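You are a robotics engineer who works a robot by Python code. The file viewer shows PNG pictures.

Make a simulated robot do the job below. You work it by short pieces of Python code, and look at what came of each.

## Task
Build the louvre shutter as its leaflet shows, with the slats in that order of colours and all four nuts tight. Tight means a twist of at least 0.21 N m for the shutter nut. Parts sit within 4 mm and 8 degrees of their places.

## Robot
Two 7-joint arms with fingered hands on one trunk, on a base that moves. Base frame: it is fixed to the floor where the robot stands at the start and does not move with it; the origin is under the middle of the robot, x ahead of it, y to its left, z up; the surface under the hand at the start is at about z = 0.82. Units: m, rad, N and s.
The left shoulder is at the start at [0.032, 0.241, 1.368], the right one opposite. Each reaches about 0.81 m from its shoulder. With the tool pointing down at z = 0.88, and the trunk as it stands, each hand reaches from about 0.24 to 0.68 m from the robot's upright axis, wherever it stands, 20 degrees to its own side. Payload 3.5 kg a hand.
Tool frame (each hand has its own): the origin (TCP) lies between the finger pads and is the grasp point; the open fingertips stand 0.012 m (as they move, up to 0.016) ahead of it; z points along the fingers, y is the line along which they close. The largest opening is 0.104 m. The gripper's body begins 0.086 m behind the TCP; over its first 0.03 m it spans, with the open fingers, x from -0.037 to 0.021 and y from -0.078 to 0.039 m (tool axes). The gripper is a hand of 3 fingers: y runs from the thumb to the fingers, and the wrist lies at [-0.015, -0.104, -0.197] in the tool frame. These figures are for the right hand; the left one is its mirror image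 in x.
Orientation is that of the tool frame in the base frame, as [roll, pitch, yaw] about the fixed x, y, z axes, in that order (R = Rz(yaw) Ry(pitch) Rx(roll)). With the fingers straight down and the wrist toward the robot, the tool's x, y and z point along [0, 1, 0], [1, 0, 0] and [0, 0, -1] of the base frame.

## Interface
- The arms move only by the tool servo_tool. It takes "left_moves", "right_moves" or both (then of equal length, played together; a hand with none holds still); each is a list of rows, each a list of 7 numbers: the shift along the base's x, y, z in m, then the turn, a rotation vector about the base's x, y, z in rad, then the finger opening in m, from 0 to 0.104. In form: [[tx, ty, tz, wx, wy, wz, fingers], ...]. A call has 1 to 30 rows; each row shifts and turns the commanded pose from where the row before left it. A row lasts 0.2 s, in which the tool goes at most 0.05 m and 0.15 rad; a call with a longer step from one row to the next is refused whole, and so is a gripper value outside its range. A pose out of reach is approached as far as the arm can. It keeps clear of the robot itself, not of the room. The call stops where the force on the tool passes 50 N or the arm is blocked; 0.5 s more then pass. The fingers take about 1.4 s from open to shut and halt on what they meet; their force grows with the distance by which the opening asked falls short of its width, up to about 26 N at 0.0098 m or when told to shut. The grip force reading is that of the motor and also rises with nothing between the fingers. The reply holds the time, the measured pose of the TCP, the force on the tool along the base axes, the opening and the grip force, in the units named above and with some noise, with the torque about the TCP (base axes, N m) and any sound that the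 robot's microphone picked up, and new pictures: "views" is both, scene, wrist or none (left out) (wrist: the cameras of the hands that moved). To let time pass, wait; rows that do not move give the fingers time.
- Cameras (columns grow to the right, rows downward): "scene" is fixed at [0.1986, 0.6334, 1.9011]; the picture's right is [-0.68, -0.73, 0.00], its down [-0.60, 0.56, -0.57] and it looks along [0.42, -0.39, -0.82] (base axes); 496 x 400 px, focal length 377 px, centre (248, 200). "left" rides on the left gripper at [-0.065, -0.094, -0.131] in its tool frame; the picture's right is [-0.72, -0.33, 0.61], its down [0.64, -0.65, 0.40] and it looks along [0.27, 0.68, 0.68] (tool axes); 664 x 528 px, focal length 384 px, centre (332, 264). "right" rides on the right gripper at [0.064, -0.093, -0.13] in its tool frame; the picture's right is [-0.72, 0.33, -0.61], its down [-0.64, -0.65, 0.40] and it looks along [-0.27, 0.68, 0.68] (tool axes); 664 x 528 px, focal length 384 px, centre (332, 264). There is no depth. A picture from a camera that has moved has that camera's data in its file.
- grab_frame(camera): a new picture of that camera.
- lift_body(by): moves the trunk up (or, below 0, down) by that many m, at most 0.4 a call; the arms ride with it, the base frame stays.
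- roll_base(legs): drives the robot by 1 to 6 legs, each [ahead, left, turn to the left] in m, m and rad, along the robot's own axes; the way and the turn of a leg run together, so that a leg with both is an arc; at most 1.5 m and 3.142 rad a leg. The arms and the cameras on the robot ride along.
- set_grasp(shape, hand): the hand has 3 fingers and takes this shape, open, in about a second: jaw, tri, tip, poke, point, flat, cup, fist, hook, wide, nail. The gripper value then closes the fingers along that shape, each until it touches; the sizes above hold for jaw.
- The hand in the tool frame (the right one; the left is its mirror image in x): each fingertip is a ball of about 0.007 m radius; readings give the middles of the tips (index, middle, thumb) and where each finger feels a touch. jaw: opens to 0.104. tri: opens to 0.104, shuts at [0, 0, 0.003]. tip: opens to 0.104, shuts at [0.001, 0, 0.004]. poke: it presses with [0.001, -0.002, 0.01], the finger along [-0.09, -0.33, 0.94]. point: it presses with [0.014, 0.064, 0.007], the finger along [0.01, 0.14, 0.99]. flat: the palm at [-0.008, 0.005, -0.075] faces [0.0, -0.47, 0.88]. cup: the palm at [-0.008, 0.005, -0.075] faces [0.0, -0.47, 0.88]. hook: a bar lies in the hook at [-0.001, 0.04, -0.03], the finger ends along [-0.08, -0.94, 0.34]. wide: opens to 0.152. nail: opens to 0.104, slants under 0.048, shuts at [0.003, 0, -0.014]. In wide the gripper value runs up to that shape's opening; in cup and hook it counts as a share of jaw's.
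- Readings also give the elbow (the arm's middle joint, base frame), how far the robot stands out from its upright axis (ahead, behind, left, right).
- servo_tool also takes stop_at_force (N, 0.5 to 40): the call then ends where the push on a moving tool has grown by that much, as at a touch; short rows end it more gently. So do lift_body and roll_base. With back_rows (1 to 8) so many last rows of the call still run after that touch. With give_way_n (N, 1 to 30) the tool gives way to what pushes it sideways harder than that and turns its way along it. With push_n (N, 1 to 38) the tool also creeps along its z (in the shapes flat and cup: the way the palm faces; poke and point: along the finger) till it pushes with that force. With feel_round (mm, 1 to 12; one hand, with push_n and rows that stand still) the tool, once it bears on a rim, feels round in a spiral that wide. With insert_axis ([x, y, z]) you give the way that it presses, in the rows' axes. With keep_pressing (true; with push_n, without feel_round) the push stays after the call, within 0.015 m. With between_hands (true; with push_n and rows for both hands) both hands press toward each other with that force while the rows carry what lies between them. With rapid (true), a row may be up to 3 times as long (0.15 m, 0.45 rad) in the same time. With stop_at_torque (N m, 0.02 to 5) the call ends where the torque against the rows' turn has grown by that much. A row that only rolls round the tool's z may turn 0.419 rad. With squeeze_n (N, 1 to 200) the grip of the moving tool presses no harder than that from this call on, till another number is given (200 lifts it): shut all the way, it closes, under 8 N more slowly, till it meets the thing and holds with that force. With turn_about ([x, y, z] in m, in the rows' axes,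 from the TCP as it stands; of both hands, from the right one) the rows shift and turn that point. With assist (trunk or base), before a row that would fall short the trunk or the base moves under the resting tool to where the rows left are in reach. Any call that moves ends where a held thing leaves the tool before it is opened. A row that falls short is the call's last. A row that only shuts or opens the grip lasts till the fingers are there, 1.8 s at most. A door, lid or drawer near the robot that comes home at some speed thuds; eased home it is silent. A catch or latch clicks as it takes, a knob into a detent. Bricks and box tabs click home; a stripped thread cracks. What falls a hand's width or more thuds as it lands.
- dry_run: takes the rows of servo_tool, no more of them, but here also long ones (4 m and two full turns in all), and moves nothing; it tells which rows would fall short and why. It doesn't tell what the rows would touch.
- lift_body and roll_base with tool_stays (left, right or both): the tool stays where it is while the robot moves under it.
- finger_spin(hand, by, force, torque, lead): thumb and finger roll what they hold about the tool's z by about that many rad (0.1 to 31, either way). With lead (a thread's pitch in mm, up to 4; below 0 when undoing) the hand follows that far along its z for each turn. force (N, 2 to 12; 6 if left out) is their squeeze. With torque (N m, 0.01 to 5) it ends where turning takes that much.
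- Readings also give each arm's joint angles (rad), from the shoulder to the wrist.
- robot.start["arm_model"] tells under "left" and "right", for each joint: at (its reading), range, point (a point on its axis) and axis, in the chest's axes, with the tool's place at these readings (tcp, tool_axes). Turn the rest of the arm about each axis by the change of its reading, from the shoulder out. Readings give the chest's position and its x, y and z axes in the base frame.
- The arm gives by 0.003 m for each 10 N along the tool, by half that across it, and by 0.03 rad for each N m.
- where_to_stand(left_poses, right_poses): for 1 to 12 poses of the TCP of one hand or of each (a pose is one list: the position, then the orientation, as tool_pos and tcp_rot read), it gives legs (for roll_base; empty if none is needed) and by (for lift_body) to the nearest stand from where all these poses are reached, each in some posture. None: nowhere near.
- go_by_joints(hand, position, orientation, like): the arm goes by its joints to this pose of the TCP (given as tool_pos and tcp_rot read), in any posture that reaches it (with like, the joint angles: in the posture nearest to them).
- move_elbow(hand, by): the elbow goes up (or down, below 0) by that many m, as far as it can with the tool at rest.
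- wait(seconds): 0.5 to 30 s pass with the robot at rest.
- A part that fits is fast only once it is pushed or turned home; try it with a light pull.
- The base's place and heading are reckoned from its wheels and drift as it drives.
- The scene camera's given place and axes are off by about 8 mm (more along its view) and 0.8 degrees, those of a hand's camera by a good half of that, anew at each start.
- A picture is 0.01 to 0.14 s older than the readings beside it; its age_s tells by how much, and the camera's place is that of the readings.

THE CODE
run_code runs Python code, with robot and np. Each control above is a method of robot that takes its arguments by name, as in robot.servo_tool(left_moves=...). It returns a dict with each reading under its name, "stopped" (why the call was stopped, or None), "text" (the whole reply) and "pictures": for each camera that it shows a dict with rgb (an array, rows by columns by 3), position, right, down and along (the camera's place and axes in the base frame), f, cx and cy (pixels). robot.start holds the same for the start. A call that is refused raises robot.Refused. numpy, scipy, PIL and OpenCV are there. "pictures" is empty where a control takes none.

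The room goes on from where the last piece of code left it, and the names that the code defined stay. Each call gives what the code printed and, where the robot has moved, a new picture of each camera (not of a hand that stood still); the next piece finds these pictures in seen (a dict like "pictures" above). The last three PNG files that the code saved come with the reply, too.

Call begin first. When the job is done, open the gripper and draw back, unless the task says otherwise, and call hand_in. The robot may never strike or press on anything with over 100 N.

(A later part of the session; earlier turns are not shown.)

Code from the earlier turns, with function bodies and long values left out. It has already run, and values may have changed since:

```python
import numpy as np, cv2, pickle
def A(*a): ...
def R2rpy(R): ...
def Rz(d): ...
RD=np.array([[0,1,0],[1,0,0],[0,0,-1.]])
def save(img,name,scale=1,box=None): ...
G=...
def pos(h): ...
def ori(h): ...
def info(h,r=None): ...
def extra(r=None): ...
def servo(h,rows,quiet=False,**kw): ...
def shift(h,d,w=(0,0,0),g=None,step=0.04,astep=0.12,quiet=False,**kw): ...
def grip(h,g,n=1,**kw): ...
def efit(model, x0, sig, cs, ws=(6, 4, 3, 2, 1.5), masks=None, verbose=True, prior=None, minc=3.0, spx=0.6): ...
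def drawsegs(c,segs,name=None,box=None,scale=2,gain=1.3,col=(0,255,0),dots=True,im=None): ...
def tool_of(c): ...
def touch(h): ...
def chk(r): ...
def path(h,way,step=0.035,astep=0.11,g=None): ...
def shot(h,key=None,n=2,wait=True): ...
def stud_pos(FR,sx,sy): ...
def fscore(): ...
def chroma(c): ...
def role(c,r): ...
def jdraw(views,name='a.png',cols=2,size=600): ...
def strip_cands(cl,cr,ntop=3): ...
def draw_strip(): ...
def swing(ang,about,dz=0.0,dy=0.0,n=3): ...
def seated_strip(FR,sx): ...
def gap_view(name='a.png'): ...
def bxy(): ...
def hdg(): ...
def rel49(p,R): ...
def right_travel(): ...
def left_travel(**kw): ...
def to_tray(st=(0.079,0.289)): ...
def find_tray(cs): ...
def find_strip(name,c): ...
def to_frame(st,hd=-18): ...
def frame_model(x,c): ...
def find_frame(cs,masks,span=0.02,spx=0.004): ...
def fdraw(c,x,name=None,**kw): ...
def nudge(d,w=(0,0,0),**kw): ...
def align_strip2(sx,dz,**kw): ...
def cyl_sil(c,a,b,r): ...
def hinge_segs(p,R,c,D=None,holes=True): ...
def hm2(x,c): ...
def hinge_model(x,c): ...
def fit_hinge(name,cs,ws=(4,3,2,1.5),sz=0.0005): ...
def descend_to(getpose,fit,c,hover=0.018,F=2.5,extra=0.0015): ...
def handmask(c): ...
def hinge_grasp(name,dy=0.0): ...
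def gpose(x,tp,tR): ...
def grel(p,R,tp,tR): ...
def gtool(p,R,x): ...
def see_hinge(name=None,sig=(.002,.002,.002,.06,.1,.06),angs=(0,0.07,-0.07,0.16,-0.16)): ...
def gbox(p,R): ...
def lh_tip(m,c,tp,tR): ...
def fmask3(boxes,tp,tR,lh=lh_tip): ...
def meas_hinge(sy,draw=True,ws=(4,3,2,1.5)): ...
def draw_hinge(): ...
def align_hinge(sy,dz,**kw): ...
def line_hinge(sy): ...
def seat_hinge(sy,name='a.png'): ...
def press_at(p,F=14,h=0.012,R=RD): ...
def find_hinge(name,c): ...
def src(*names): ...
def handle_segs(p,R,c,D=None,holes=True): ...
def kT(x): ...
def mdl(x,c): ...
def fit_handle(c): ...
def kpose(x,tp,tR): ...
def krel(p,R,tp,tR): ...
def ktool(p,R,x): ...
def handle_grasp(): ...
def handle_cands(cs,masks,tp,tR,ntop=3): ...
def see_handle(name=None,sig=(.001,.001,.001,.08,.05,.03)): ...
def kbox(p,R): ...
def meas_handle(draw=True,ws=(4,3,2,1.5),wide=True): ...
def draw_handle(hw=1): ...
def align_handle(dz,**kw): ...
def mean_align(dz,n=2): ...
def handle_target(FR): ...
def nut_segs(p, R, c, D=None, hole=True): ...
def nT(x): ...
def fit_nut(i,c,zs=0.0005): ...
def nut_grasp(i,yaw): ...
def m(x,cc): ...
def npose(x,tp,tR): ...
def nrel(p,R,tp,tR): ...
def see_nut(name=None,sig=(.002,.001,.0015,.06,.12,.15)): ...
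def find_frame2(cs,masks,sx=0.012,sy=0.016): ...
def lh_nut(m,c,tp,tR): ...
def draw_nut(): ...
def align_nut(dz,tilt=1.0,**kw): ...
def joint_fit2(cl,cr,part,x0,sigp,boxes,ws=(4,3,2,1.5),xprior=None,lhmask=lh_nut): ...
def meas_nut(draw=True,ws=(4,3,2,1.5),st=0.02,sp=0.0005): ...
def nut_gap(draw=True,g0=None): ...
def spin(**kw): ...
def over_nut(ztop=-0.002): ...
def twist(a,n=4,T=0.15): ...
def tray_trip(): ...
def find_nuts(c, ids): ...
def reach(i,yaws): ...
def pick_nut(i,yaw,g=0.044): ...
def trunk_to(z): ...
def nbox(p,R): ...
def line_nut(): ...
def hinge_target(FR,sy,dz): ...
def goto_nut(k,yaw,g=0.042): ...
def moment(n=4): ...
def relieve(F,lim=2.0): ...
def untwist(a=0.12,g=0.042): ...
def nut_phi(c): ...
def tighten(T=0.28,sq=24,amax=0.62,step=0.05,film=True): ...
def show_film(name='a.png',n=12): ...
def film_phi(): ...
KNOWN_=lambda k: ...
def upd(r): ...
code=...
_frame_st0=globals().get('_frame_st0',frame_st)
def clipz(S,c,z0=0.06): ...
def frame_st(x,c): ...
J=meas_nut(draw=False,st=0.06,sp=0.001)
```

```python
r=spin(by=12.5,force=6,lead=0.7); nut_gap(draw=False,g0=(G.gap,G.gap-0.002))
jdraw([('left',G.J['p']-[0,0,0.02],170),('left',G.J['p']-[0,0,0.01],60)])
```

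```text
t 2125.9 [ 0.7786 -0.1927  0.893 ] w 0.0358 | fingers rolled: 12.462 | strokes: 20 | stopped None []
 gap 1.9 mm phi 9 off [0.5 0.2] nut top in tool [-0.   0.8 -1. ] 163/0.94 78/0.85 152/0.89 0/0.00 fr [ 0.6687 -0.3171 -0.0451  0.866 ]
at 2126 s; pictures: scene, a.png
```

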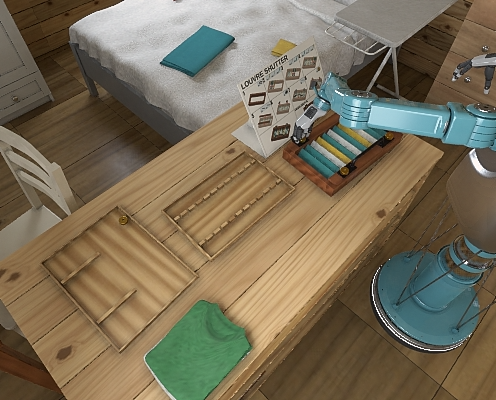

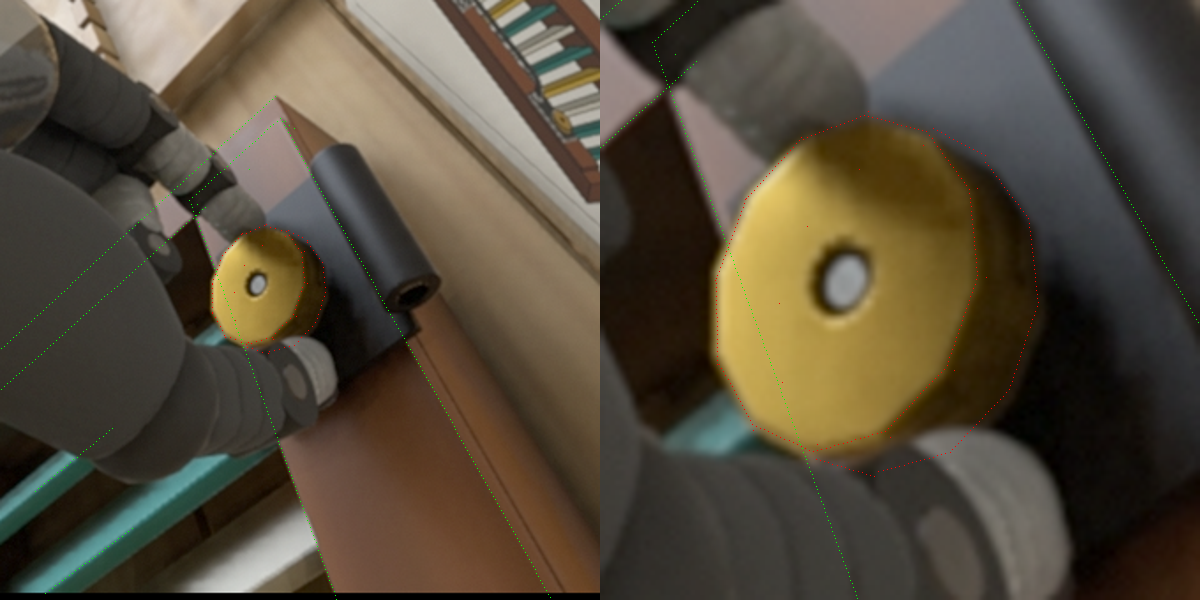

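```python
for k in range(4):
    r=spin(by=1.8,force=6); 
    if r['stopped'] or r['fingers rolled']<1.6: break
nut_gap(draw=False,g0=(G.gap,)); info('left'); extra()
jdraw([('left',G.J['p']-[0,0,0.02],170),('left',G.J['p']-[0,0,0.01],60)])
```

```text
t 2135.7 [ 0.7783 -0.1925  0.8925] w 0.0302 | fingers rolled: 1.501 | strokes: 3 | stopped: it turns too hard, or the strokes slip, at about 0.17 N m | stopped it turns too hard, or the strokes slip, at about 0.17 N m []
 gap 2.0 mm phi 8 off [0.5 0.1] nut top in tool [-0.2  0.4 -1.7] 171/0.89 84/0.82 153/0.89 0/0.00 fr [ 0.6685 -0.3169 -0.0462  0.8662]
L t 2136.2 p [0.7784, -0.1925, 0.8925] rpy [180.    0.  177.3] F [-0.1, 0.7, -0.6] M [0.02, -0.02, 0.01] w 0.0333 gf 0.1 
   | left_mean force: [0.14, -0.16, -0.17]
   | right_mean force: [0.04, -0.09, 0.4]
at 2136 s; pictures: scene, a.png
```

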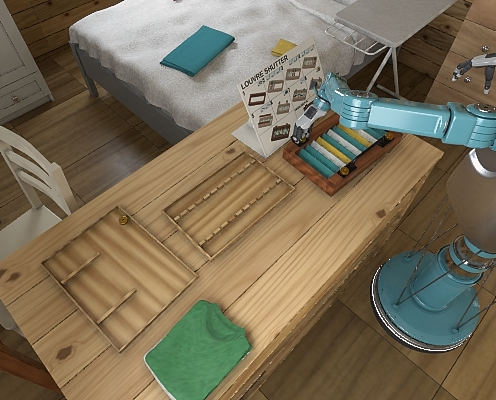

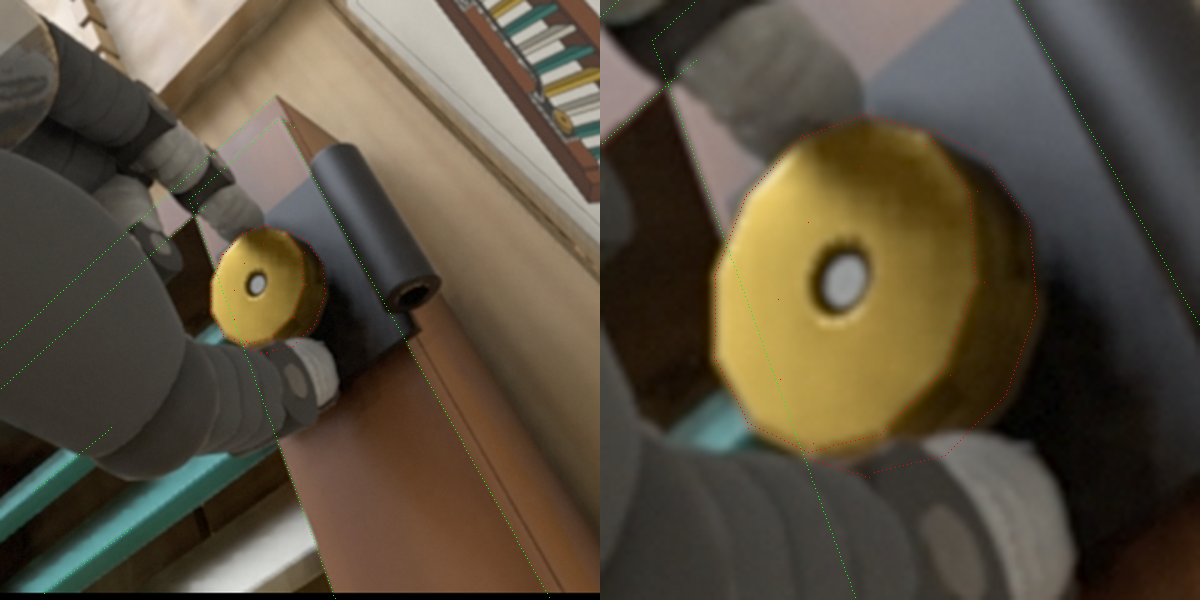

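```python
grip('left',0.038); chk(shift('left',[0,0,0.0006],[0,0,0.28],astep=0.07,stop_at_force=3,quiet=True)); nut_gap(draw=False,g0=(G.gap,)); over_nut(-0.001)
ok=tighten(T=0.28,sq=26,amax=0.56); print(ok,touch('left')); film_phi()
```

```text
L t 2136.7 p [0.7784, -0.1925, 0.8925] rpy [180.    0.  177.3] F [0.1, -0.3, 0.1] M [-0.01, 0.02, 0.01] w 0.0374 gf 0.1 
   | left_mean force: [-0.09, 0.09, -0.12]
   | right_mean force: [-0.2, -0.06, -0.04]
   | left joints allow a turn about the tool's z of: [1.745, -1.047]
 gap 1.3 mm phi 1 off [ 0.3 -0.1] nut top in tool [-0.7  0.2 -0.6] 102/0.82 93/0.61 152/0.90 0/0.00 fr [ 0.6693 -0.3167 -0.0433  0.8674]
 gap 2.1 mm phi 1 off [0.5 0.2] nut top in tool [ 0.9  0.9 -1.2] 98/0.97 96/0.59 152/0.91 0/0.00 fr [ 0.6693 -0.3166 -0.0452  0.8673]
 rest [0.    0.002 0.01 ] [-0.1  0.1  0. ]
 gripped [ 0.017  0.008 -0.117] [-0.2  3.1  0.3] 26.6 ['left_touch: [[0.0017, 0.014, 0.0034], -, [0.0002, -0.0154, 0.0027]]']
  a 0.05 yaw -259.5 Mz -0.127 [ 0.4 -0.   0.2] gf 25.3 [1.2, None, -2.4]
  a 0.10 yaw -262.2 Mz 0.013 [-0.6 -0.2  0.2] gf 11.7 [0.9, None, -1.4]
  a 0.15 yaw -264.9 Mz -0.027 [ 4.3 -0.1 -0.3] gf 26.0 [-1.2, None, -0.4]
  a 0.20 yaw -267.8 Mz 0.010 [ 2.3 -1.7  0.4] gf 26.5 [-1.7, None, -1.4]
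  a 0.25 yaw 89.4 Mz -0.003 [0.6 0.5 0.4] gf 14.0 [0.2, None, -1.5]
  a 0.30 yaw 86.1 Mz -0.097 [3.7 0.4 0.2] gf 25.8 [1.4, None, 0.8]
  a 0.35 yaw 83.5 Mz -0.107 [4.4 2.8 0.3] gf 26.1 [1.0, None, 0.4]
  a 0.40 yaw 80.4 Mz -0.157 [7.6 0.7 5.8] gf 26.3 None
side force
False []
 nut angle [6.2, 5.6, 6.8, 6.9, 7.5, 17.1, 31.6, 18.4]
at 2169 s; pictures: scene, left
```

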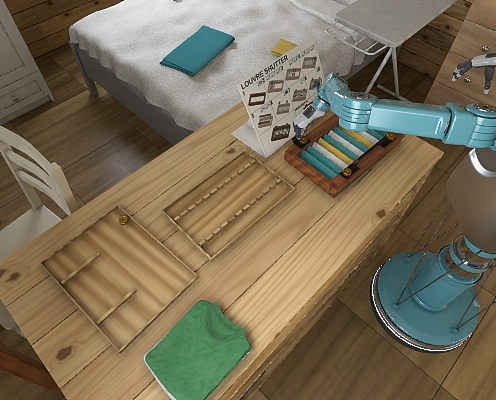

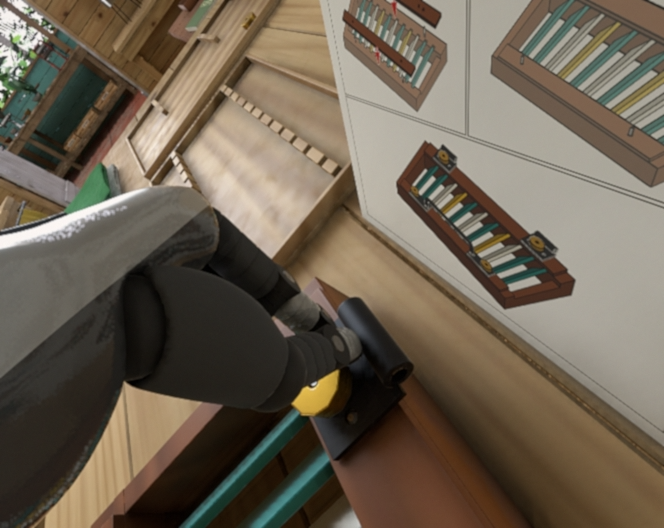

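```python
print(G.r['left_fingertips'],G.r['left_gripper_width'],G.r['left_force'],pos('left'))
shift('left',[0.002,0,0.012],step=0.002); shift('left',[0,0,0.04],step=0.008); grip('left',0.042)
ims=[cv2.resize(f[0]['rgb'][260:460,250:450],(360,360),interpolation=cv2.INTER_CUBIC) for f in G.film]
save(np.vstack([np.hstack(ims[:4]),np.hstack(ims[4:8])]),'a.png')
```

```text
[[-0.002, 0.0038, 0.0033], [0.0085, -0.0029, -0.0571], [-0.0059, 0.001, 0.001]] 0.0001 [6.5, 0.6, 5.3] [ 0.7849 -0.1888  0.8958]
L t 2170.4 p [0.7854, -0.187, 0.8959] rpy [179.6   0.1 170.3] F [2.6, 3.9, 0.2] M [0.01, -0.06, -0.14] w 0.0001 gf 26.1 STOP:stopped in row 4 (left hand): the held thing left the tool; the commanded pose is now the measured one
   | left joints allow a turn about the tool's z of: [1.745, -1.222]
   | stopped in row 4 (left hand): the held thing left the tool; the commanded pose is now the measured one
L t 2172.0 p [0.7831, -0.1878, 0.9358] rpy [180.    0.  170.5] F [0.6, 0.5, 0.8] M [-0.03, 0.04, 0.01] w 0.0001 gf 25.9 
   | left joints allow a turn about the tool's z of: [1.745, -1.396]
L t 2173.4 p [0.7831, -0.1879, 0.9356] rpy [180.    0.  170.5] F [0.2, -0.1, 0.4] M [0.04, -0.01, 0.01] w 0.042 gf 0.0 
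   | left_mean force: [0.21, -0.15, -0.21]
   | right_mean force: [0.17, -0.06, 0.27]
   | left joints allow a turn about the tool's z of: [1.745, -1.396]
at 2173 s; pictures: scene, left, a.png
```

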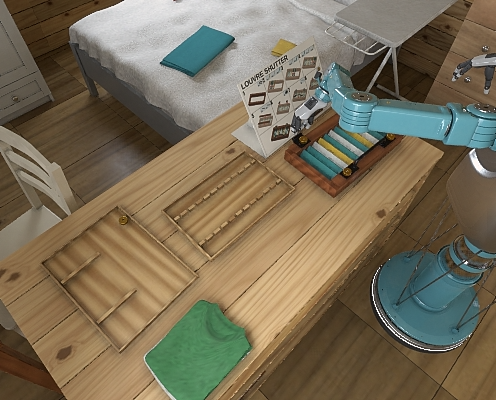

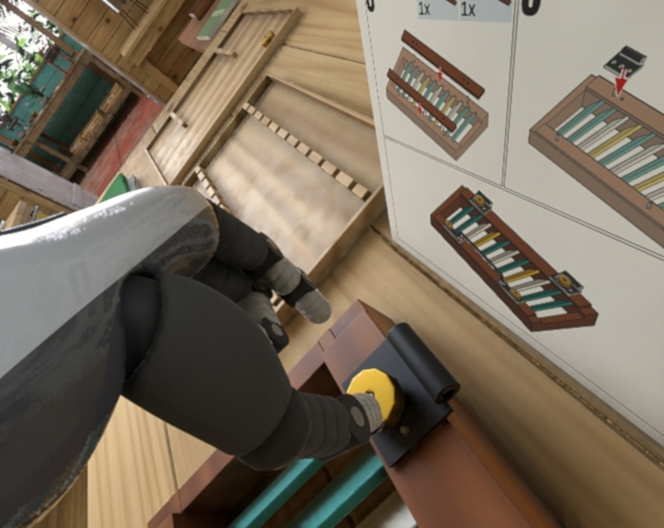

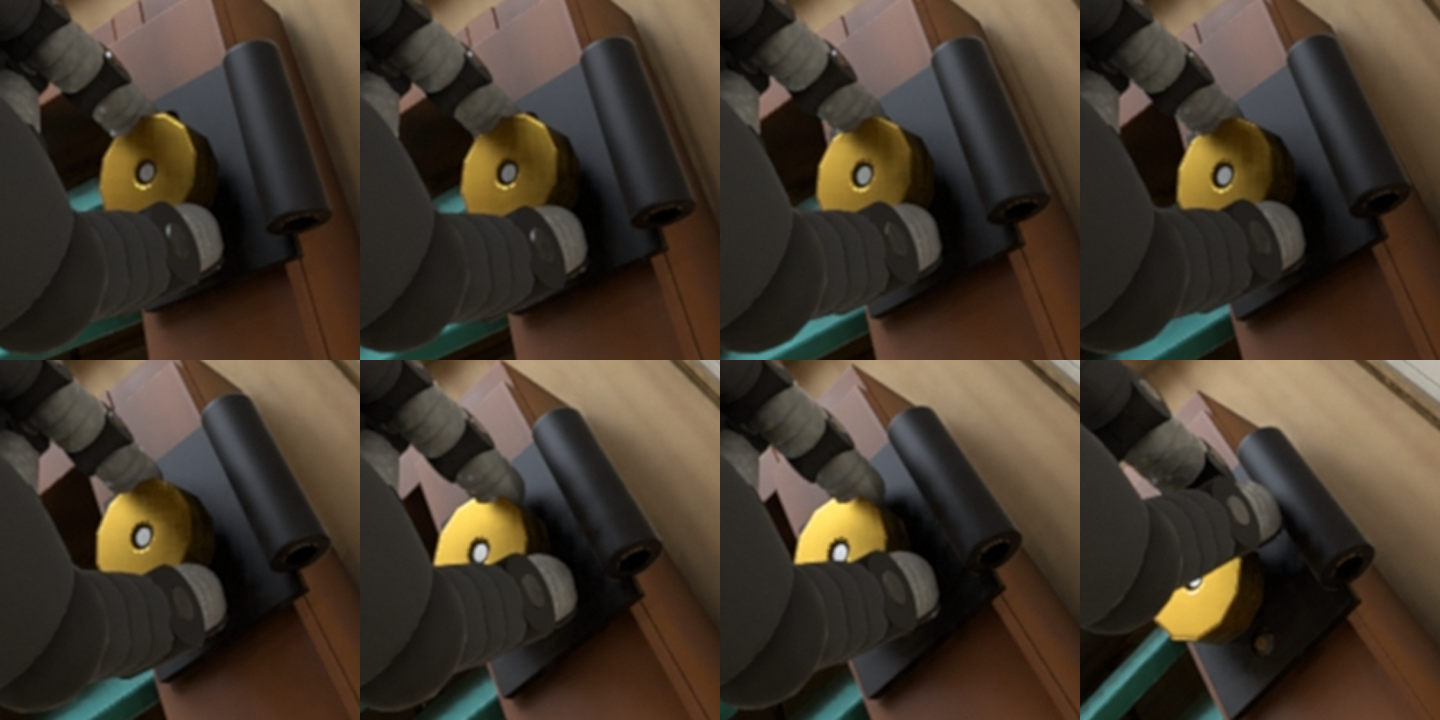

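```python
chk(shift('left',[-0.01,0,0.02],step=0.01,quiet=True))
r=robot.set_grasp(shape='jaw',hand='left'); upd(r); G.grip['left']=0.104; grip('left',0.042)
cl,cr=shot('left'),shot('right'); tp,tR=tool_of(cl); G.done=[(-1,-1),(-1,1),(1,1)]; G.studz.pop((1,1),None); old=G.FR.copy(); res=[]
cs=[role(c,'frame') for c in (cl,cr)]; m=fmask3([],tp,tR,lh_nut)
for dx in (0,-0.005,-0.01,-0.015):
    for dy in (-0.006,0,0.006):
        for da in (0,0.025,0.05):
            x=efit(frame_st,old+A(dx,dy,da,0),[.004,.004,.015,.0003],cs,ws=(6,3.5,2),masks=m,verbose=False); res.append((fscore(),x))
res.sort(key=lambda r:-r[0][0]); print(old); [print(r_) for r_ in res[:4]]
G.FR=res[0][1].copy(); G.FR[3]=0.8665; G.camoff=A(-0.0015,-0.0005,0)
nut_gap(draw=False,g0=(0.0015,))
save(np.hstack([np.array(drawsegs(c,frame_st(G.FR,c),box=(0,0,664,528),scale=1.2)) for c in (cl,cr)]),'b.png')
```

```text
L t 2177.4 p [0.7732, -0.1874, 0.9556] rpy [180.    0.  170.5] F [-0.6, -0.3, 0.2] M [-0.03, 0.02, -0.01] w 0.0416 gf 0.1 
   | left_mean force: [0.09, -0.21, 0.02]
   | right_mean force: [-0.05, -0.12, -0.09]
   | left joints allow a turn about the tool's z of: [1.745, -1.222]
[ 0.6687 -0.316  -0.0408  0.8665]
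((np.float64(293.5487231361867), np.float64(0.7434052757793765), 417), array([ 0.6626, -0.3177, -0.0265,  0.8667]))
((np.float64(293.3295767438734), np.float64(0.7434052757793765), 417), array([ 0.6626, -0.3177, -0.0264,  0.8667]))
((np.float64(292.6008352995881), np.float64(0.7410071942446043), 417), array([ 0.6626, -0.3177, -0.0264,  0.8667]))
((np.float64(291.1522859642837), np.float64(0.7373493975903614), 415), array([ 0.6626, -0.3176, -0.0262,  0.8667]))
 gap 2.9 mm phi 26 off [ 0.4 -0.2] nut top in tool [ 2.1 -4.3 59.6] 175/0.86 96/0.72 154/0.88 0/0.00 fr [ 0.6625 -0.3179 -0.0282  0.8671]
at 2178 s; pictures: scene, left, b.png
```

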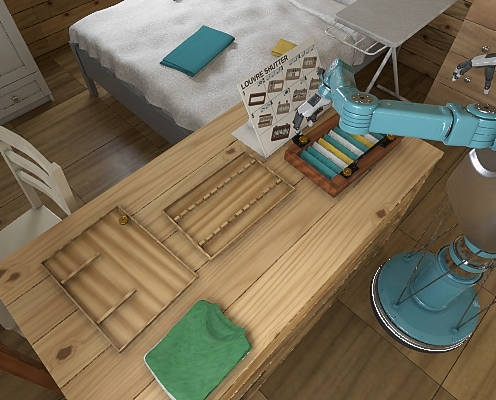

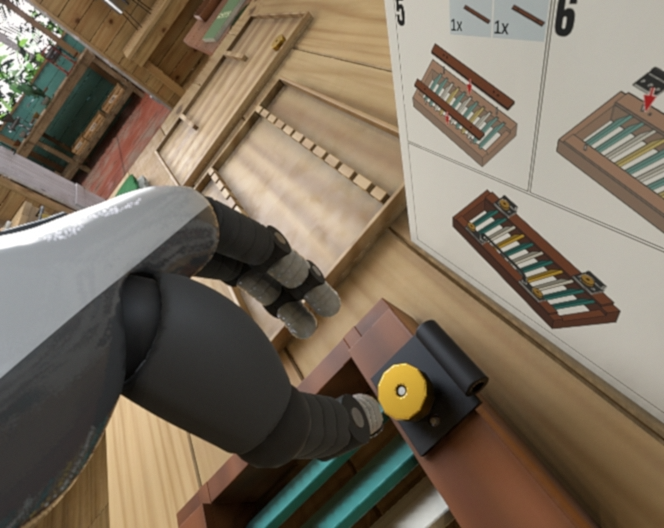

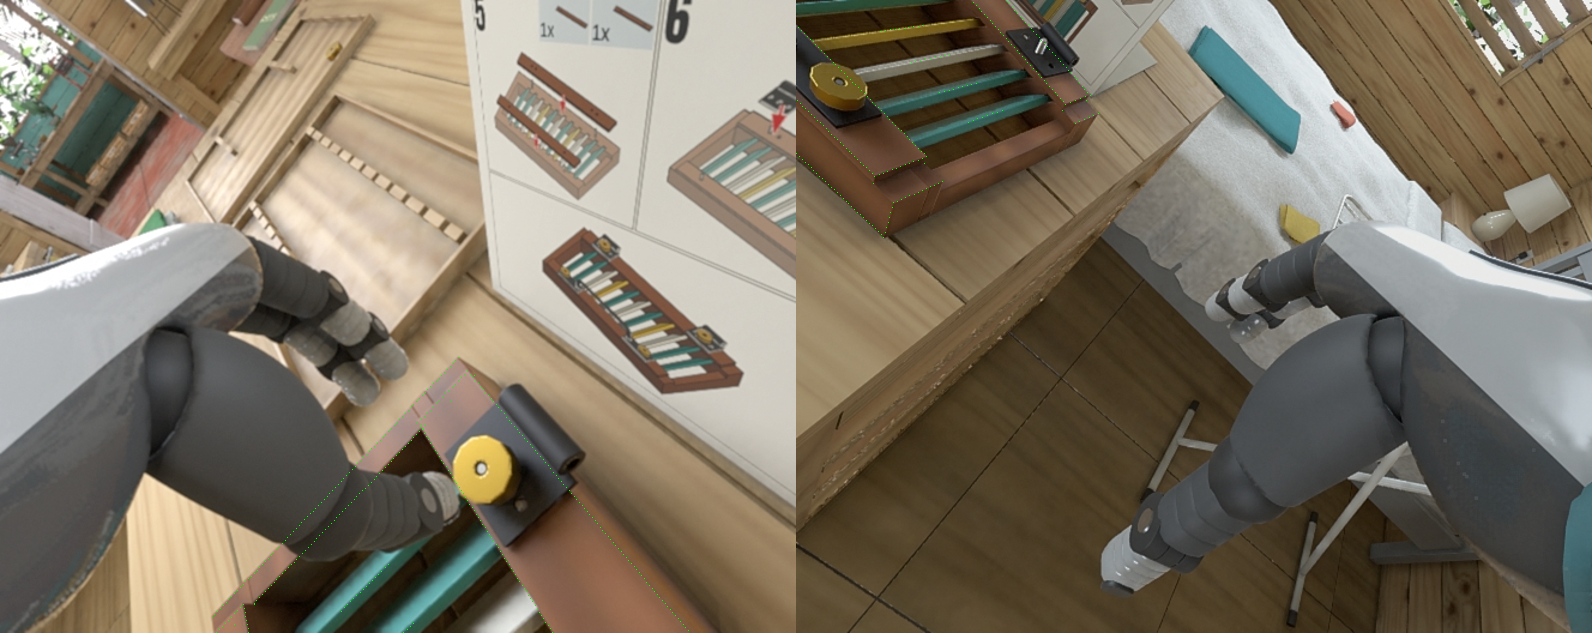

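```python
G.FR=G.J['X'][:4].copy(); G.FR[3]=0.8665
p0,R0=hinge_target(np.r_[G.FR,0,0],1,0.011); cl=G.cl
im1=drawsegs(cl,hinge_segs(p0,R0,cl),box=(340,300,500,460),scale=4.5,gain=1.7)
code='''
def over_nut(ztop=-0.002,xy=(0.0005,0.0008)):
    for k in range(4):
        J=G.J; e=J['p']-(J['tp']+J['tR']@A(xy[0],xy[1],ztop))
        if np.abs(e).max()<0.0009: break
        if np.linalg.norm(e)>0.006: r=shift('left',e,step=0.003,stop_at_force=3,quiet=True)
        else: r=nudge(e)
        nut_gap(draw=False,g0=(G.gap,))
def tighten2(T=0.28,sq=26,amax=0.55,step=0.05):
    M0,F0=moment(5); print(' rest',M0.round(3),F0.round(1),touch('left')); G.film=[]
    def ease(F,lim=2.0):
        R=ori('left'); f=R.T@(F-F0); d=A(0,f[1]*0.0003 if abs(f[1])>lim else 0,f[2]*0.0002 if abs(f[2])>3 else 0)
        if np.abs(d).max()>0: shift('left',R@np.clip(d,-0.0008,0.0008),quiet=True)
    servo('left',[[0,0,0,0,0,0,0.034]],quiet=True)
    servo('left',[[0,0,0,0,0,0,0.0]],quiet=True,squeeze_n=8); G.grip['left']=0.0
    M,F=moment(2); ease(F,1.2)
    servo('left',[[0,0,0,0,0,0,0.0]]*3,quiet=True,squeeze_n=sq)
    M,F=moment(3); ease(F,1.5); a=0; ok=False; w0=G.r['left_gripper_width']; print(' gripped',(M-M0).round(3),F.round(1),G.r['left_finger_force'],w0,touch('left'))
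    while a<amax:
        m=M[2]-M0[2]; s=step if m<T-0.04 else step*0.6
        r=servo('left',[[0,0,0,0,0,-s/2,0.0]]*2,quiet=True); a+=s; chk(r)
        M,F=moment(2)
        if M[2]-M0[2]>T-0.03: M2,F=moment(4); M=(2*M+4*M2)/6
        t=G.r.get('left_touch'); yaw=(np.degrees(R2rpy(ori('left'))[2])+90)%360-180; w=G.r['left_gripper_width']
        G.film.append((shot('left'),None))
        print('  a %.2f yaw %.1f Mz %.3f'%(a,yaw,M[2]-M0[2]),F.round(1),'gf',G.r['left_finger_force'],'w',w,[None if q is None else (round(q[0]*1000,1),round(q[2]*1000,1)) for q in t] if t else t)
        if M[2]-M0[2]>=T: ok=True; break
        if np.linalg.norm(F[:2])>5.5 or w<w0-0.004: print('side force or slip'); break
        ease(F)
    G.tw=a; return ok
'''
open('/workdir/runs/start0/lib54.py','a').write(code); exec(code)
p=stud_pos(G.FR,1,1)[0]+[0,0,0.027]; R=Rz(104)@RD
path('left',[(p+[0,0,0.024],R)],step=0.015,astep=0.08); nut_gap(draw=False,g0=(0.002,))
J=G.J; e=J['p']-(J['tp']+J['tR']@A(0.0015,0,-0.002)); e[2]=0
if np.linalg.norm(e)>0.0015: chk(nudge(e)); nut_gap(draw=False,g0=(0.002,))
over_nut(-0.0018,(0.0015,0.0)); print(touch('left'),G.r['left_mean force'],G.r['left_fingertips'])
im2=drawsegs(G.cl,nut_segs(G.J['p'],G.J['Rp'],G.cl),box=(270,270,430,430),scale=4.5,gain=1.5); save(np.hstack([np.array(im1),np.array(im2)]),'a.png')
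```

```text
gap 1.5 mm phi 24 off [ 0.1 -0.2] nut top in tool [-0.3  0.2 24. ] 88/0.82 108/0.67 153/0.90 0/0.00 fr [ 0.6635 -0.3181 -0.0245  0.8672]
 gap 1.6 mm phi 26 off [ 0.1 -0.2] nut top in tool [ 1.   0.5 23. ] 85/0.84 102/0.71 155/0.89 0/0.00 fr [ 0.6639 -0.3181 -0.0251  0.8678]
 gap 1.3 mm phi 23 off [ 0.1 -0.3] nut top in tool [ 0.6 -1.1 -2.6] 95/0.87 102/0.62 150/0.89 0/0.00 fr [ 0.6641 -0.3186 -0.0273  0.8671]
 gap 2.1 mm phi 23 off [ 0.3 -0.1] nut top in tool [ 0.9 -1.  -1.3] 95/0.92 108/0.56 154/0.92 0/0.00 fr [ 0.663  -0.3177 -0.0288  0.8665]
[] [-0.09, -0.21, 0.42] [[-0.0062, 0.0272, 0.0041], [0.0111, 0.0278, 0.004], [-0.0005, -0.0287, 0.0028]]
at 2185 s; pictures: scene, left, a.png
```

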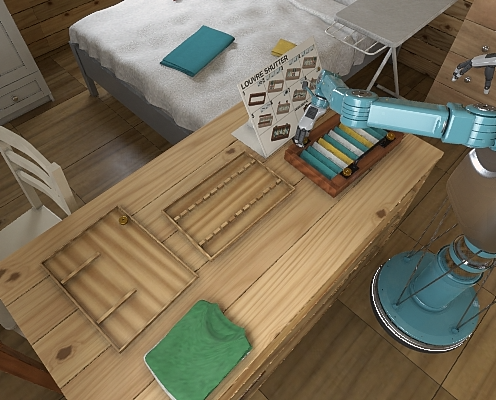

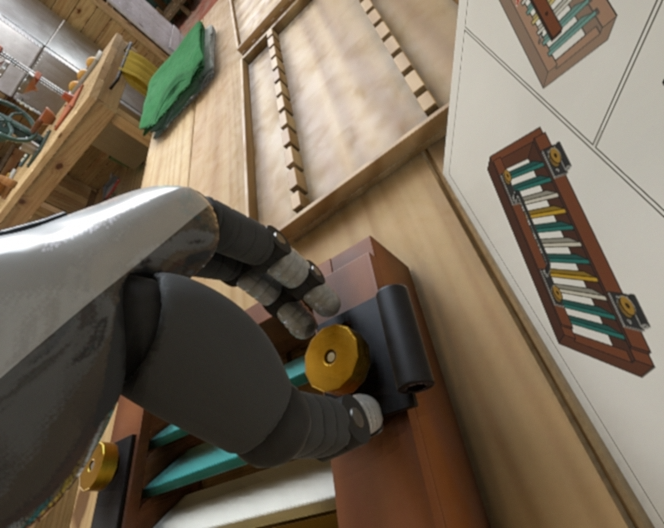

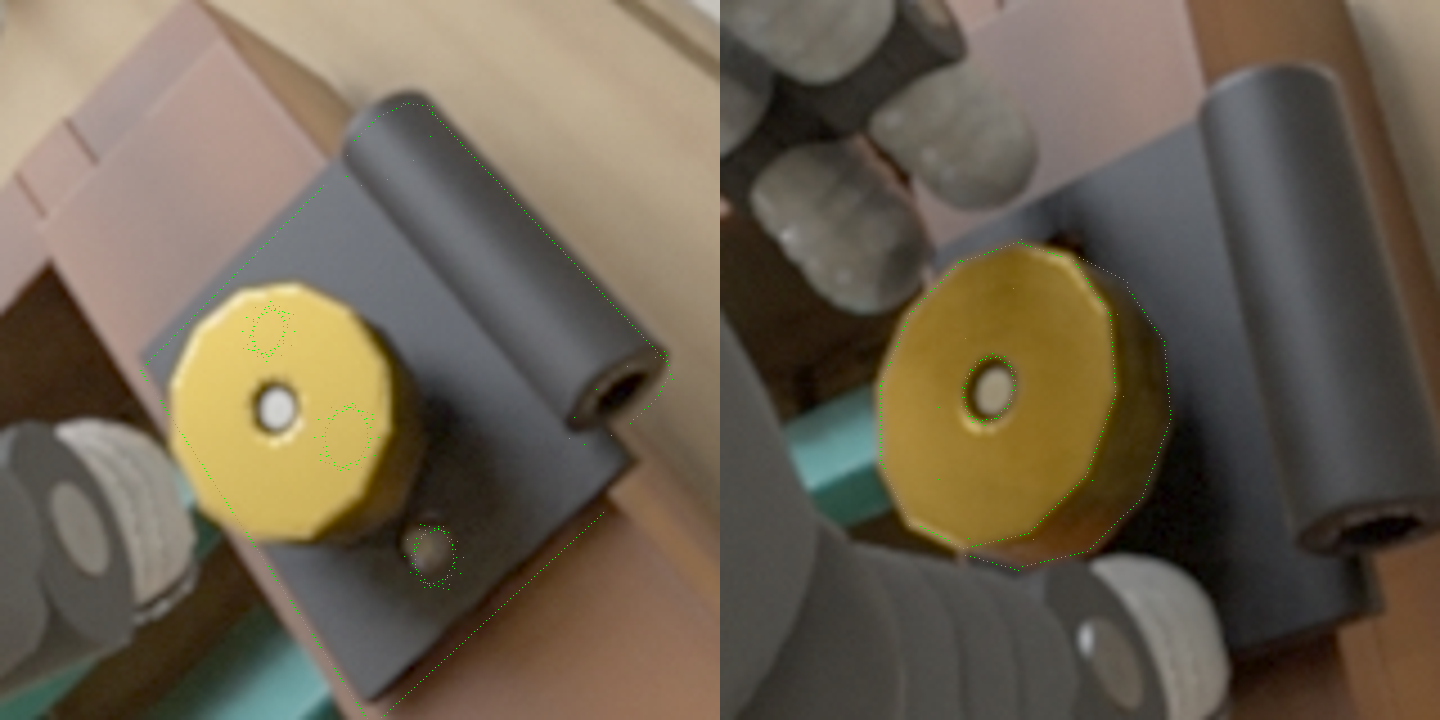

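```python
ok=tighten2(T=0.28,sq=26,amax=0.52); print(ok); film_phi()
```

```text
rest [ 0.022 -0.014  0.01 ] [ 0.  -0.3  0. ] []
 gripped [-0.032 -0.009 -0.083] [ 1.9 -1.8 -1.3] 26.1 0.0197 ['left_touch: [[-0.0038, 0.0138, 0.0028], [0.0096, 0.0139, 0.0024], [0.0009, -0.0133, 0.0032]]']
  a 0.05 yaw 101.3 Mz 0.010 [-1.   0.2 -0.1] gf 18.5 w 0.0203 [(-4.5, 2.8), (7.8, 2.9), (-0.6, 2.7)]
  a 0.10 yaw 98.5 Mz -0.010 [1.1 0.2 0. ] gf 18.0 w 0.0206 [(-3.3, 3.2), (9.4, 4.0), (-0.2, 3.4)]
  a 0.15 yaw 95.5 Mz -0.015 [ 2.4  2.2 -0. ] gf 26.0 w 0.0198 [(-3.4, 4.7), (8.8, 3.5), (0.2, 2.4)]
  a 0.20 yaw 92.7 Mz 0.075 [ 2.5 -0.8  0.2] gf 26.2 w 0.0196 [(-2.7, 2.3), (8.5, 3.1), (-0.6, 3.0)]
  a 0.25 yaw 89.8 Mz 0.105 [ 4.7  0.4 -0.3] gf 25.9 w 0.0196 [(-3.1, 2.3), (10.1, 2.7), (0.5, 3.0)]
  a 0.30 yaw 87.2 Mz 0.165 [ 5.5 -1.1 -0.2] gf 26.0 w 0.0195 [(-4.6, 2.5), (10.5, 3.1), (0.6, 3.1)]
side force or slip
False
 nut angle [-8.1, -8.9, -8.2, -8.4, -8.2, -10.0]
at 2206 s; pictures: scene, left
```

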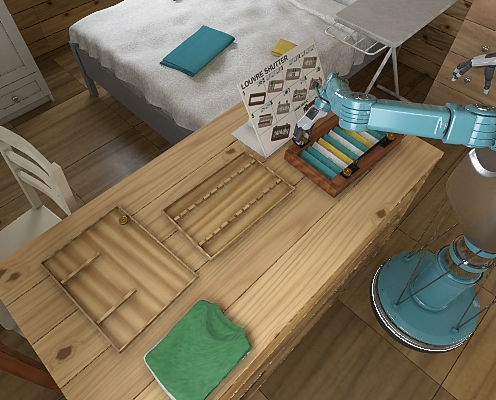

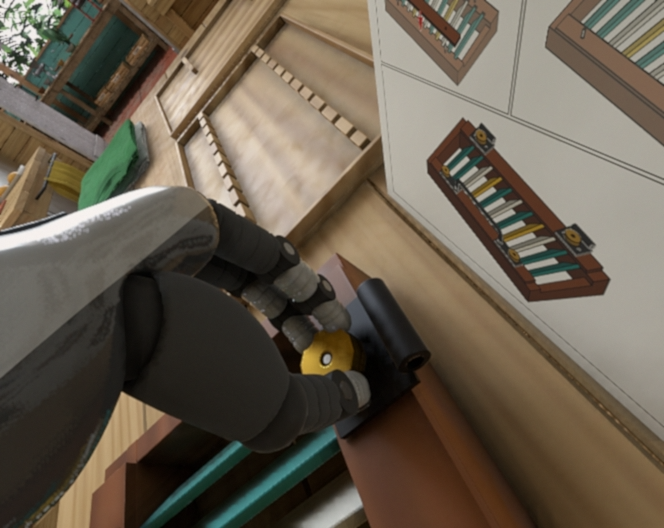

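```python
code='''
def turn_on(M0,F0,T=0.28,amax=0.3,step=0.04):
    a=0; ok=False; w0=G.r['left_gripper_width']; tot=np.zeros(3)
    def ease(F):
        for k in range(2):
            f=F-F0; d=A(f[0]*0.0003*(abs(f[0])>1.5),f[1]*0.0003*(abs(f[1])>1.5),f[2]*0.0002*(abs(f[2])>3))
            if np.abs(d).max()==0 or np.linalg.norm(tot)>0.004: return
            d=np.clip(d,-0.001,0.001); tot[:]+=d; shift('left',d,quiet=True); M,F=moment(2)
    ease(moment(2)[1])
    while a<amax:
        r=servo('left',[[0,0,0,0,0,-step/2,0.0]]*2,quiet=True); a+=step; chk(r)
        M,F=moment(2)
        if M[2]-M0[2]>T-0.03: M2,F=moment(4); M=(2*M+4*M2)/6
        t=G.r.get('left_touch'); yaw=(np.degrees(R2rpy(ori('left'))[2])+90)%360-180; w=G.r['left_gripper_width']
        G.film.append((shot('left'),None))
        print('  a %.2f yaw %.1f Mz %.3f'%(a,yaw,M[2]-M0[2]),F.round(1),'gf',G.r['left_finger_force'],'w',w,[None if q is None else (round(q[0]*1000,1),round(q[2]*1000,1)) for q in t] if t else t,(tot*1000).round(1))
        if M[2]-M0[2]>=T: ok=True; break
        if np.linalg.norm(F[:2])>6 or w<w0-0.003: print('side force or slip'); break
        ease(F)
    return ok
'''
open('/workdir/runs/start0/lib54.py','a').write(code); exec(code)
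ok=turn_on(A(0,0,0.003),np.zeros(3),amax=0.27); print(ok); film_phi()
```

```text
a 0.04 yaw 85.2 Mz 0.207 [ 1.4 -1.2  0.6] gf 26.0 w 0.0192 [(-5.8, 3.7), (9.5, 2.9), (1.6, 3.4)] [2. 0. 0.]
  a 0.08 yaw 82.7 Mz 0.177 [-0.1  0.8 -0.2] gf 26.3 w 0.0194 [(-5.1, 3.1), (9.3, 2.8), (0.3, 3.6)] [2. 0. 0.]
  a 0.12 yaw 80.4 Mz 0.192 [-0.9 -1.4  0. ] gf 26.0 w 0.0195 [(-5.4, 2.8), (8.7, 2.7), (-0.1, 3.5)] [2. 0. 0.]
  a 0.16 yaw 78.2 Mz 0.202 [ 1.  -2.7 -0.3] gf 25.9 w 0.0194 [(-4.8, 2.8), (8.8, 3.9), (-0.6, 2.1)] [2. 0. 0.]
  a 0.20 yaw 75.6 Mz 0.212 [-0.6 -0.4 -0. ] gf 25.9 w 0.0194 [(-5.3, 2.9), (9.2, 2.8), (0.8, 3.9)] [ 2.5 -1.5  0. ]
  a 0.24 yaw 73.5 Mz 0.217 [-0.3 -1.2  0. ] gf 26.1 w 0.0194 [(-4.4, 2.6), (9.0, 2.9), (0.8, 3.1)] [ 2.5 -1.5  0. ]
  a 0.28 yaw 71.4 Mz 0.242 [-1.  -0.5 -1. ] gf 26.5 w 0.0191 [(-5.1, 2.5), (8.7, 3.2), (1.1, 2.9)] [ 2.5 -1.5  0. ]
False
 nut angle [-8.1, -8.9, -8.2, -8.4, -8.2, -10.0, -11.1, -10.6, -11.3, -12.3, -15.1, -17.0, -19.0]
at 2223 s; pictures: scene, left
```

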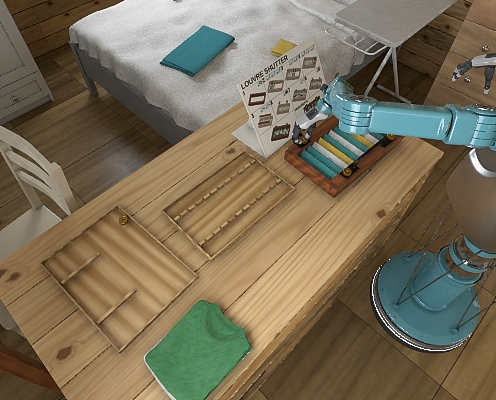

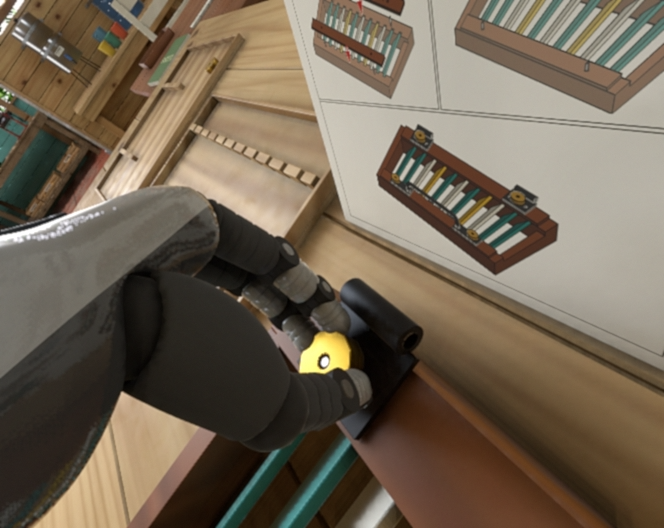

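```python
code='''
def grip_nut(sq=26):
    M0,F0=moment(5); print(' rest',M0.round(3),F0.round(1),touch('left')); G.film=[]
    servo('left',[[0,0,0,0,0,0,0.033]],quiet=True)
    servo('left',[[0,0,0,0,0,0,0.0]],quiet=True,squeeze_n=8); G.grip['left']=0.0
    M,F=moment(2); relieve(F-F0,1.5)
    servo('left',[[0,0,0,0,0,0,0.0]]*3,quiet=True,squeeze_n=sq)
    M,F=moment(3); print(' gripped',(M-M0).round(3),F.round(1),G.r['left_finger_force'],G.r['left_gripper_width'],touch('left')); return 0.5*M0,0.5*F0
def yawnow(): return (np.degrees(R2rpy(ori('left'))[2])+90)%360-180
def regrip(yaw):
    servo('left',[[0,0,0,0,0,0.04,0.0]]*3,quiet=True); servo('left',[[0,0,0,0,0,0,0.038]],quiet=True); G.grip['left']=0.038
    chk(shift('left',[0,0,0],[0,0,np.radians(yaw-yawnow())],astep=0.08,stop_at_force=3,quiet=True)); nut_gap(draw=False,g0=(G.gap,)); over_nut(-0.002,(0.002,0.0))
'''
open('/workdir/runs/start0/lib54.py','a').write(code); exec(code)
regrip(106); M0,F0=grip_nut(); ok=turn_on(M0,F0,amax=0.56,step=0.045); print(ok); film_phi()
```

```text
gap 2.4 mm phi 13 off [ 0.1 -0.3] nut top in tool [ 3.5  2.6 -1. ] 82/0.94 90/0.57 156/0.88 0/0.00 fr [ 0.6623 -0.3183 -0.0284  0.8673]
 gap 1.5 mm phi 17 off [ 0.3 -0.4] nut top in tool [ 2.4 -0.4 -2.9] 82/0.78 87/0.69 157/0.88 0/0.00 fr [ 0.663  -0.3184 -0.0279  0.8676]
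 rest [ 0.008 -0.014  0.012] [-0.1  0.1  0.3] []
 gripped [ 0.032  0.027 -0.109] [ 6.5  4.2 -0. ] 26.2 0.0101 ['left_touch: [-, [0.0138, 0.0133, 0.0056], [0.0022, -0.0084, 0.0014]]']
  a 0.04 yaw 103.2 Mz -0.061 [2.3 6.7 3.2] gf 26.3 w 0.0021 [None, (9.8, 6.0), None] [2.  1.8 0. ]
side force or slip
False
 nut angle [-0.3]
at 2242 s; pictures: scene, left
```

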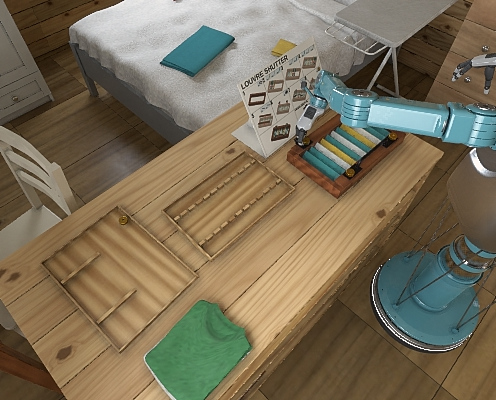

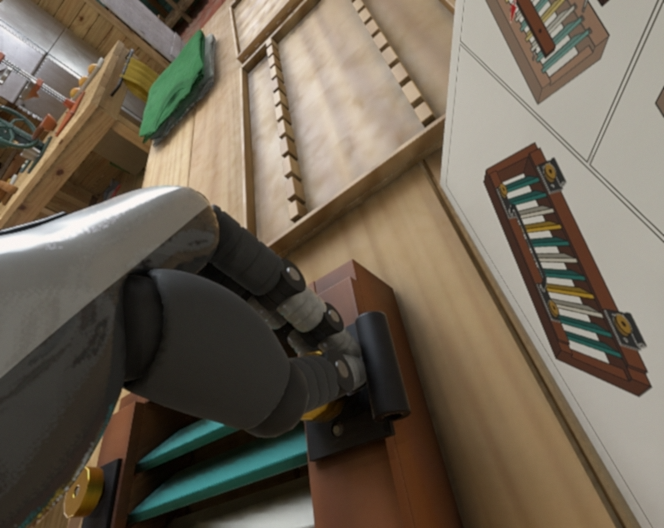

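```python
r=servo('left',[[0,0.0005,0.001,0,0,0,0.008]]*2,quiet=True,squeeze_n=6); r=shift('left',[0,0,0.012],step=0.002,quiet=True); shift('left',[-0.005,0,0.05],step=0.008)
r=robot.set_grasp(shape='tip',hand='left'); upd(r); G.grip['left']=0.104; grip('left',0.042)
chk(shift('left',[0,0,0],[0,0,np.radians(85-yawnow())],astep=0.1,quiet=True))
code='''
def refind(rx=0.012,ry=0.006,ra=0.03,name='b.png'):
    cl,cr=shot('left'),shot('right'); tp,tR=tool_of(cl); old=G.FR.copy(); res=[]
    cs=[role(c,'frame') for c in (cl,cr)]; m=fmask3([],tp,tR,lh_nut)
    for dx in np.arange(-rx,rx+1e-6,0.006):
        for dy in np.arange(-ry,ry+1e-6,0.006):
            for da in ((-ra,0,ra) if ra else (0,)):
                x=efit(frame_st,old+A(dx,dy,da,0),[.004,.004,.015,.0003],cs,ws=(6,3.5,2),masks=m,verbose=False); res.append((fscore(),x))
    res.sort(key=lambda r:-r[0][0]); G.FR=res[0][1].copy(); G.FR[3]=0.8665
    print(' frame',res[0][1],'s %d q %.2f n %d'%res[0][0],'shift',np.round((G.FR-old)*1000,1),[int(r[0][0]) for r in res[1:6]])
    if name: save(np.hstack([np.array(drawsegs(c,frame_st(G.FR,c),box=(0,0,664,528),scale=1.2)) for c in (cl,cr)]),name)
'''
open('/workdir/runs/start0/lib54.py','a').write(code); exec(code)
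G.FR=G.FR+A(-0.008,-0.002,0.03,0); refind(); print(G.r['left_elbow'],G.r['right_elbow'],pos('right'))
```

```text
L t 2246.1 p [0.7689, -0.1856, 0.9571] rpy [ 179.9    0.3 -166.8] F [0.9, -0.1, -0.1] M [-0.02, 0.01, 0.02] w 0.0078 gf 0.1 
   | left joints allow a turn about the tool's z of: [2.094, -0.873]
L t 2248.7 p [0.769, -0.1858, 0.9569] rpy [ 179.9    0.2 -166.8] F [-1.1, -0.6, 0.4] M [0.04, -0.02, -0.02] w 0.0424 gf 0.1 
   | left_mean force: [-0.08, -0.08, -0.1]
   | right_mean force: [0.15, 0.07, -0.15]
   | left joints allow a turn about the tool's z of: [2.094, -0.873]
 frame [ 0.6552 -0.3227 -0.0144  0.8669] s 306 q 0.74 n 417 shift [  0.7  -2.8 -16.2   0. ] [304, 304, 304, 191, 188]
[0.5539, -0.1041, 1.2248] [0.0947, -0.8584, 1.2499] [ 0.4514 -0.717   1.0402]
at 2250 s; pictures: scene, left, b.png
```

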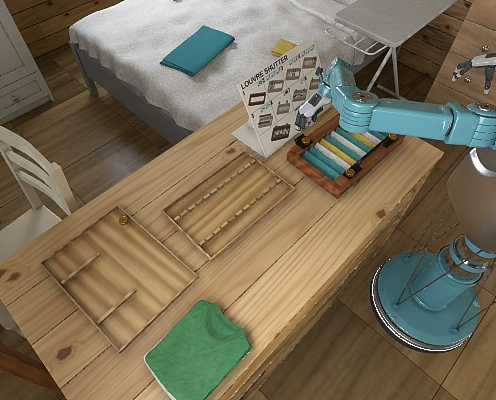

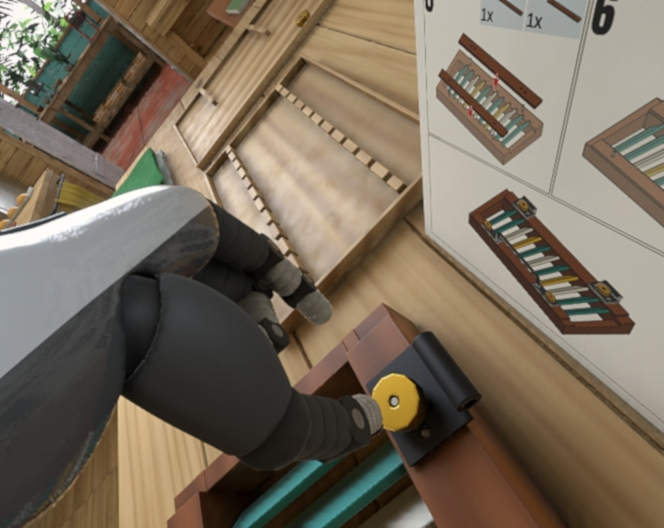

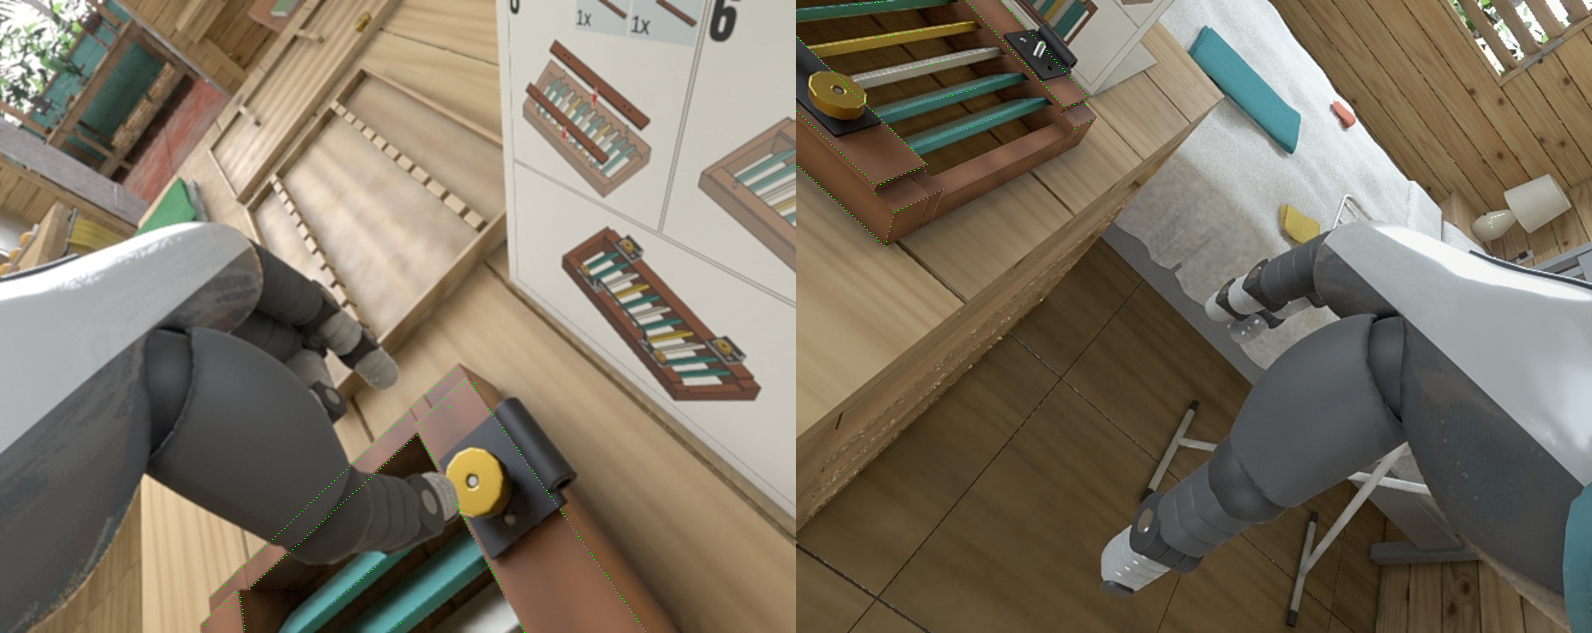

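```python
G.cur=(1,1); p=stud_pos(G.FR,1,1)[0]+[0,0,0.027]
path('left',[(p+[0,0,0.024],Rz(89)@RD)],step=0.015,astep=0.08); G.gap=0.0015; nut_gap(draw=False,g0=(0.0015,))
J=G.J; e=J['p']-(J['tp']+J['tR']@A(0.0005,0.0005,-0.002)); e[2]=0
if np.linalg.norm(e)>0.0015: chk(nudge(e)); nut_gap(draw=False,g0=(0.0015,))
over_nut(-0.0018,(0.0005,0.0005)); print(touch('left'),G.r['left_mean force'])
G.film=[(G.cl,None)]
r=spin(by=0.9,force=10); nut_gap(draw=False,g0=(0.0015,)); G.film.append((G.cl,None)); film_phi(); show_film()
```

```text
gap 2.3 mm phi 11 off [ 0.2 -0.1] nut top in tool [ 0.4 -2.1 22.9] 164/0.84 99/0.82 160/0.89 0/0.00 fr [ 0.6556 -0.3218 -0.0117  0.8665]
 gap 2.1 mm phi 10 off [0.2 0. ] nut top in tool [-0.2  0.1 22. ] 160/0.81 102/0.85 158/0.91 0/0.00 fr [ 0.655  -0.3213 -0.0113  0.8663]
 gap 2.3 mm phi 11 off [0.1 0.1] nut top in tool [ 1.   2.  -1.4] 162/0.91 87/0.83 160/0.91 0/0.00 fr [ 0.6554 -0.3213 -0.0111  0.8666]
 gap 2.3 mm phi 14 off [0.1 0. ] nut top in tool [ 0.8  0.5 -1.4] 160/0.91 108/0.78 158/0.87 0/0.00 fr [ 0.6561 -0.3217 -0.0116  0.8667]
[] [0.01, -0.22, -0.18]
t 2264.0 [ 0.7627 -0.1937  0.8937] w 0.034 | fingers rolled: 0.628 | strokes: 2 | stopped: it turns too hard, or the strokes slip, at about 0.16 N m | stopped it turns too hard, or the strokes slip, at about 0.16 N m []
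 gap 2.2 mm phi 11 off [ 0.1 -0. ] nut top in tool [ 0.8  0.4 -1.4] 166/0.89 75/0.88 160/0.88 0/0.00 fr [ 0.6561 -0.3218 -0.0115  0.8667]
 nut angle [13.4, 13.2]
film [0 1]
at 2265 s; pictures: scene, left, a.png
```

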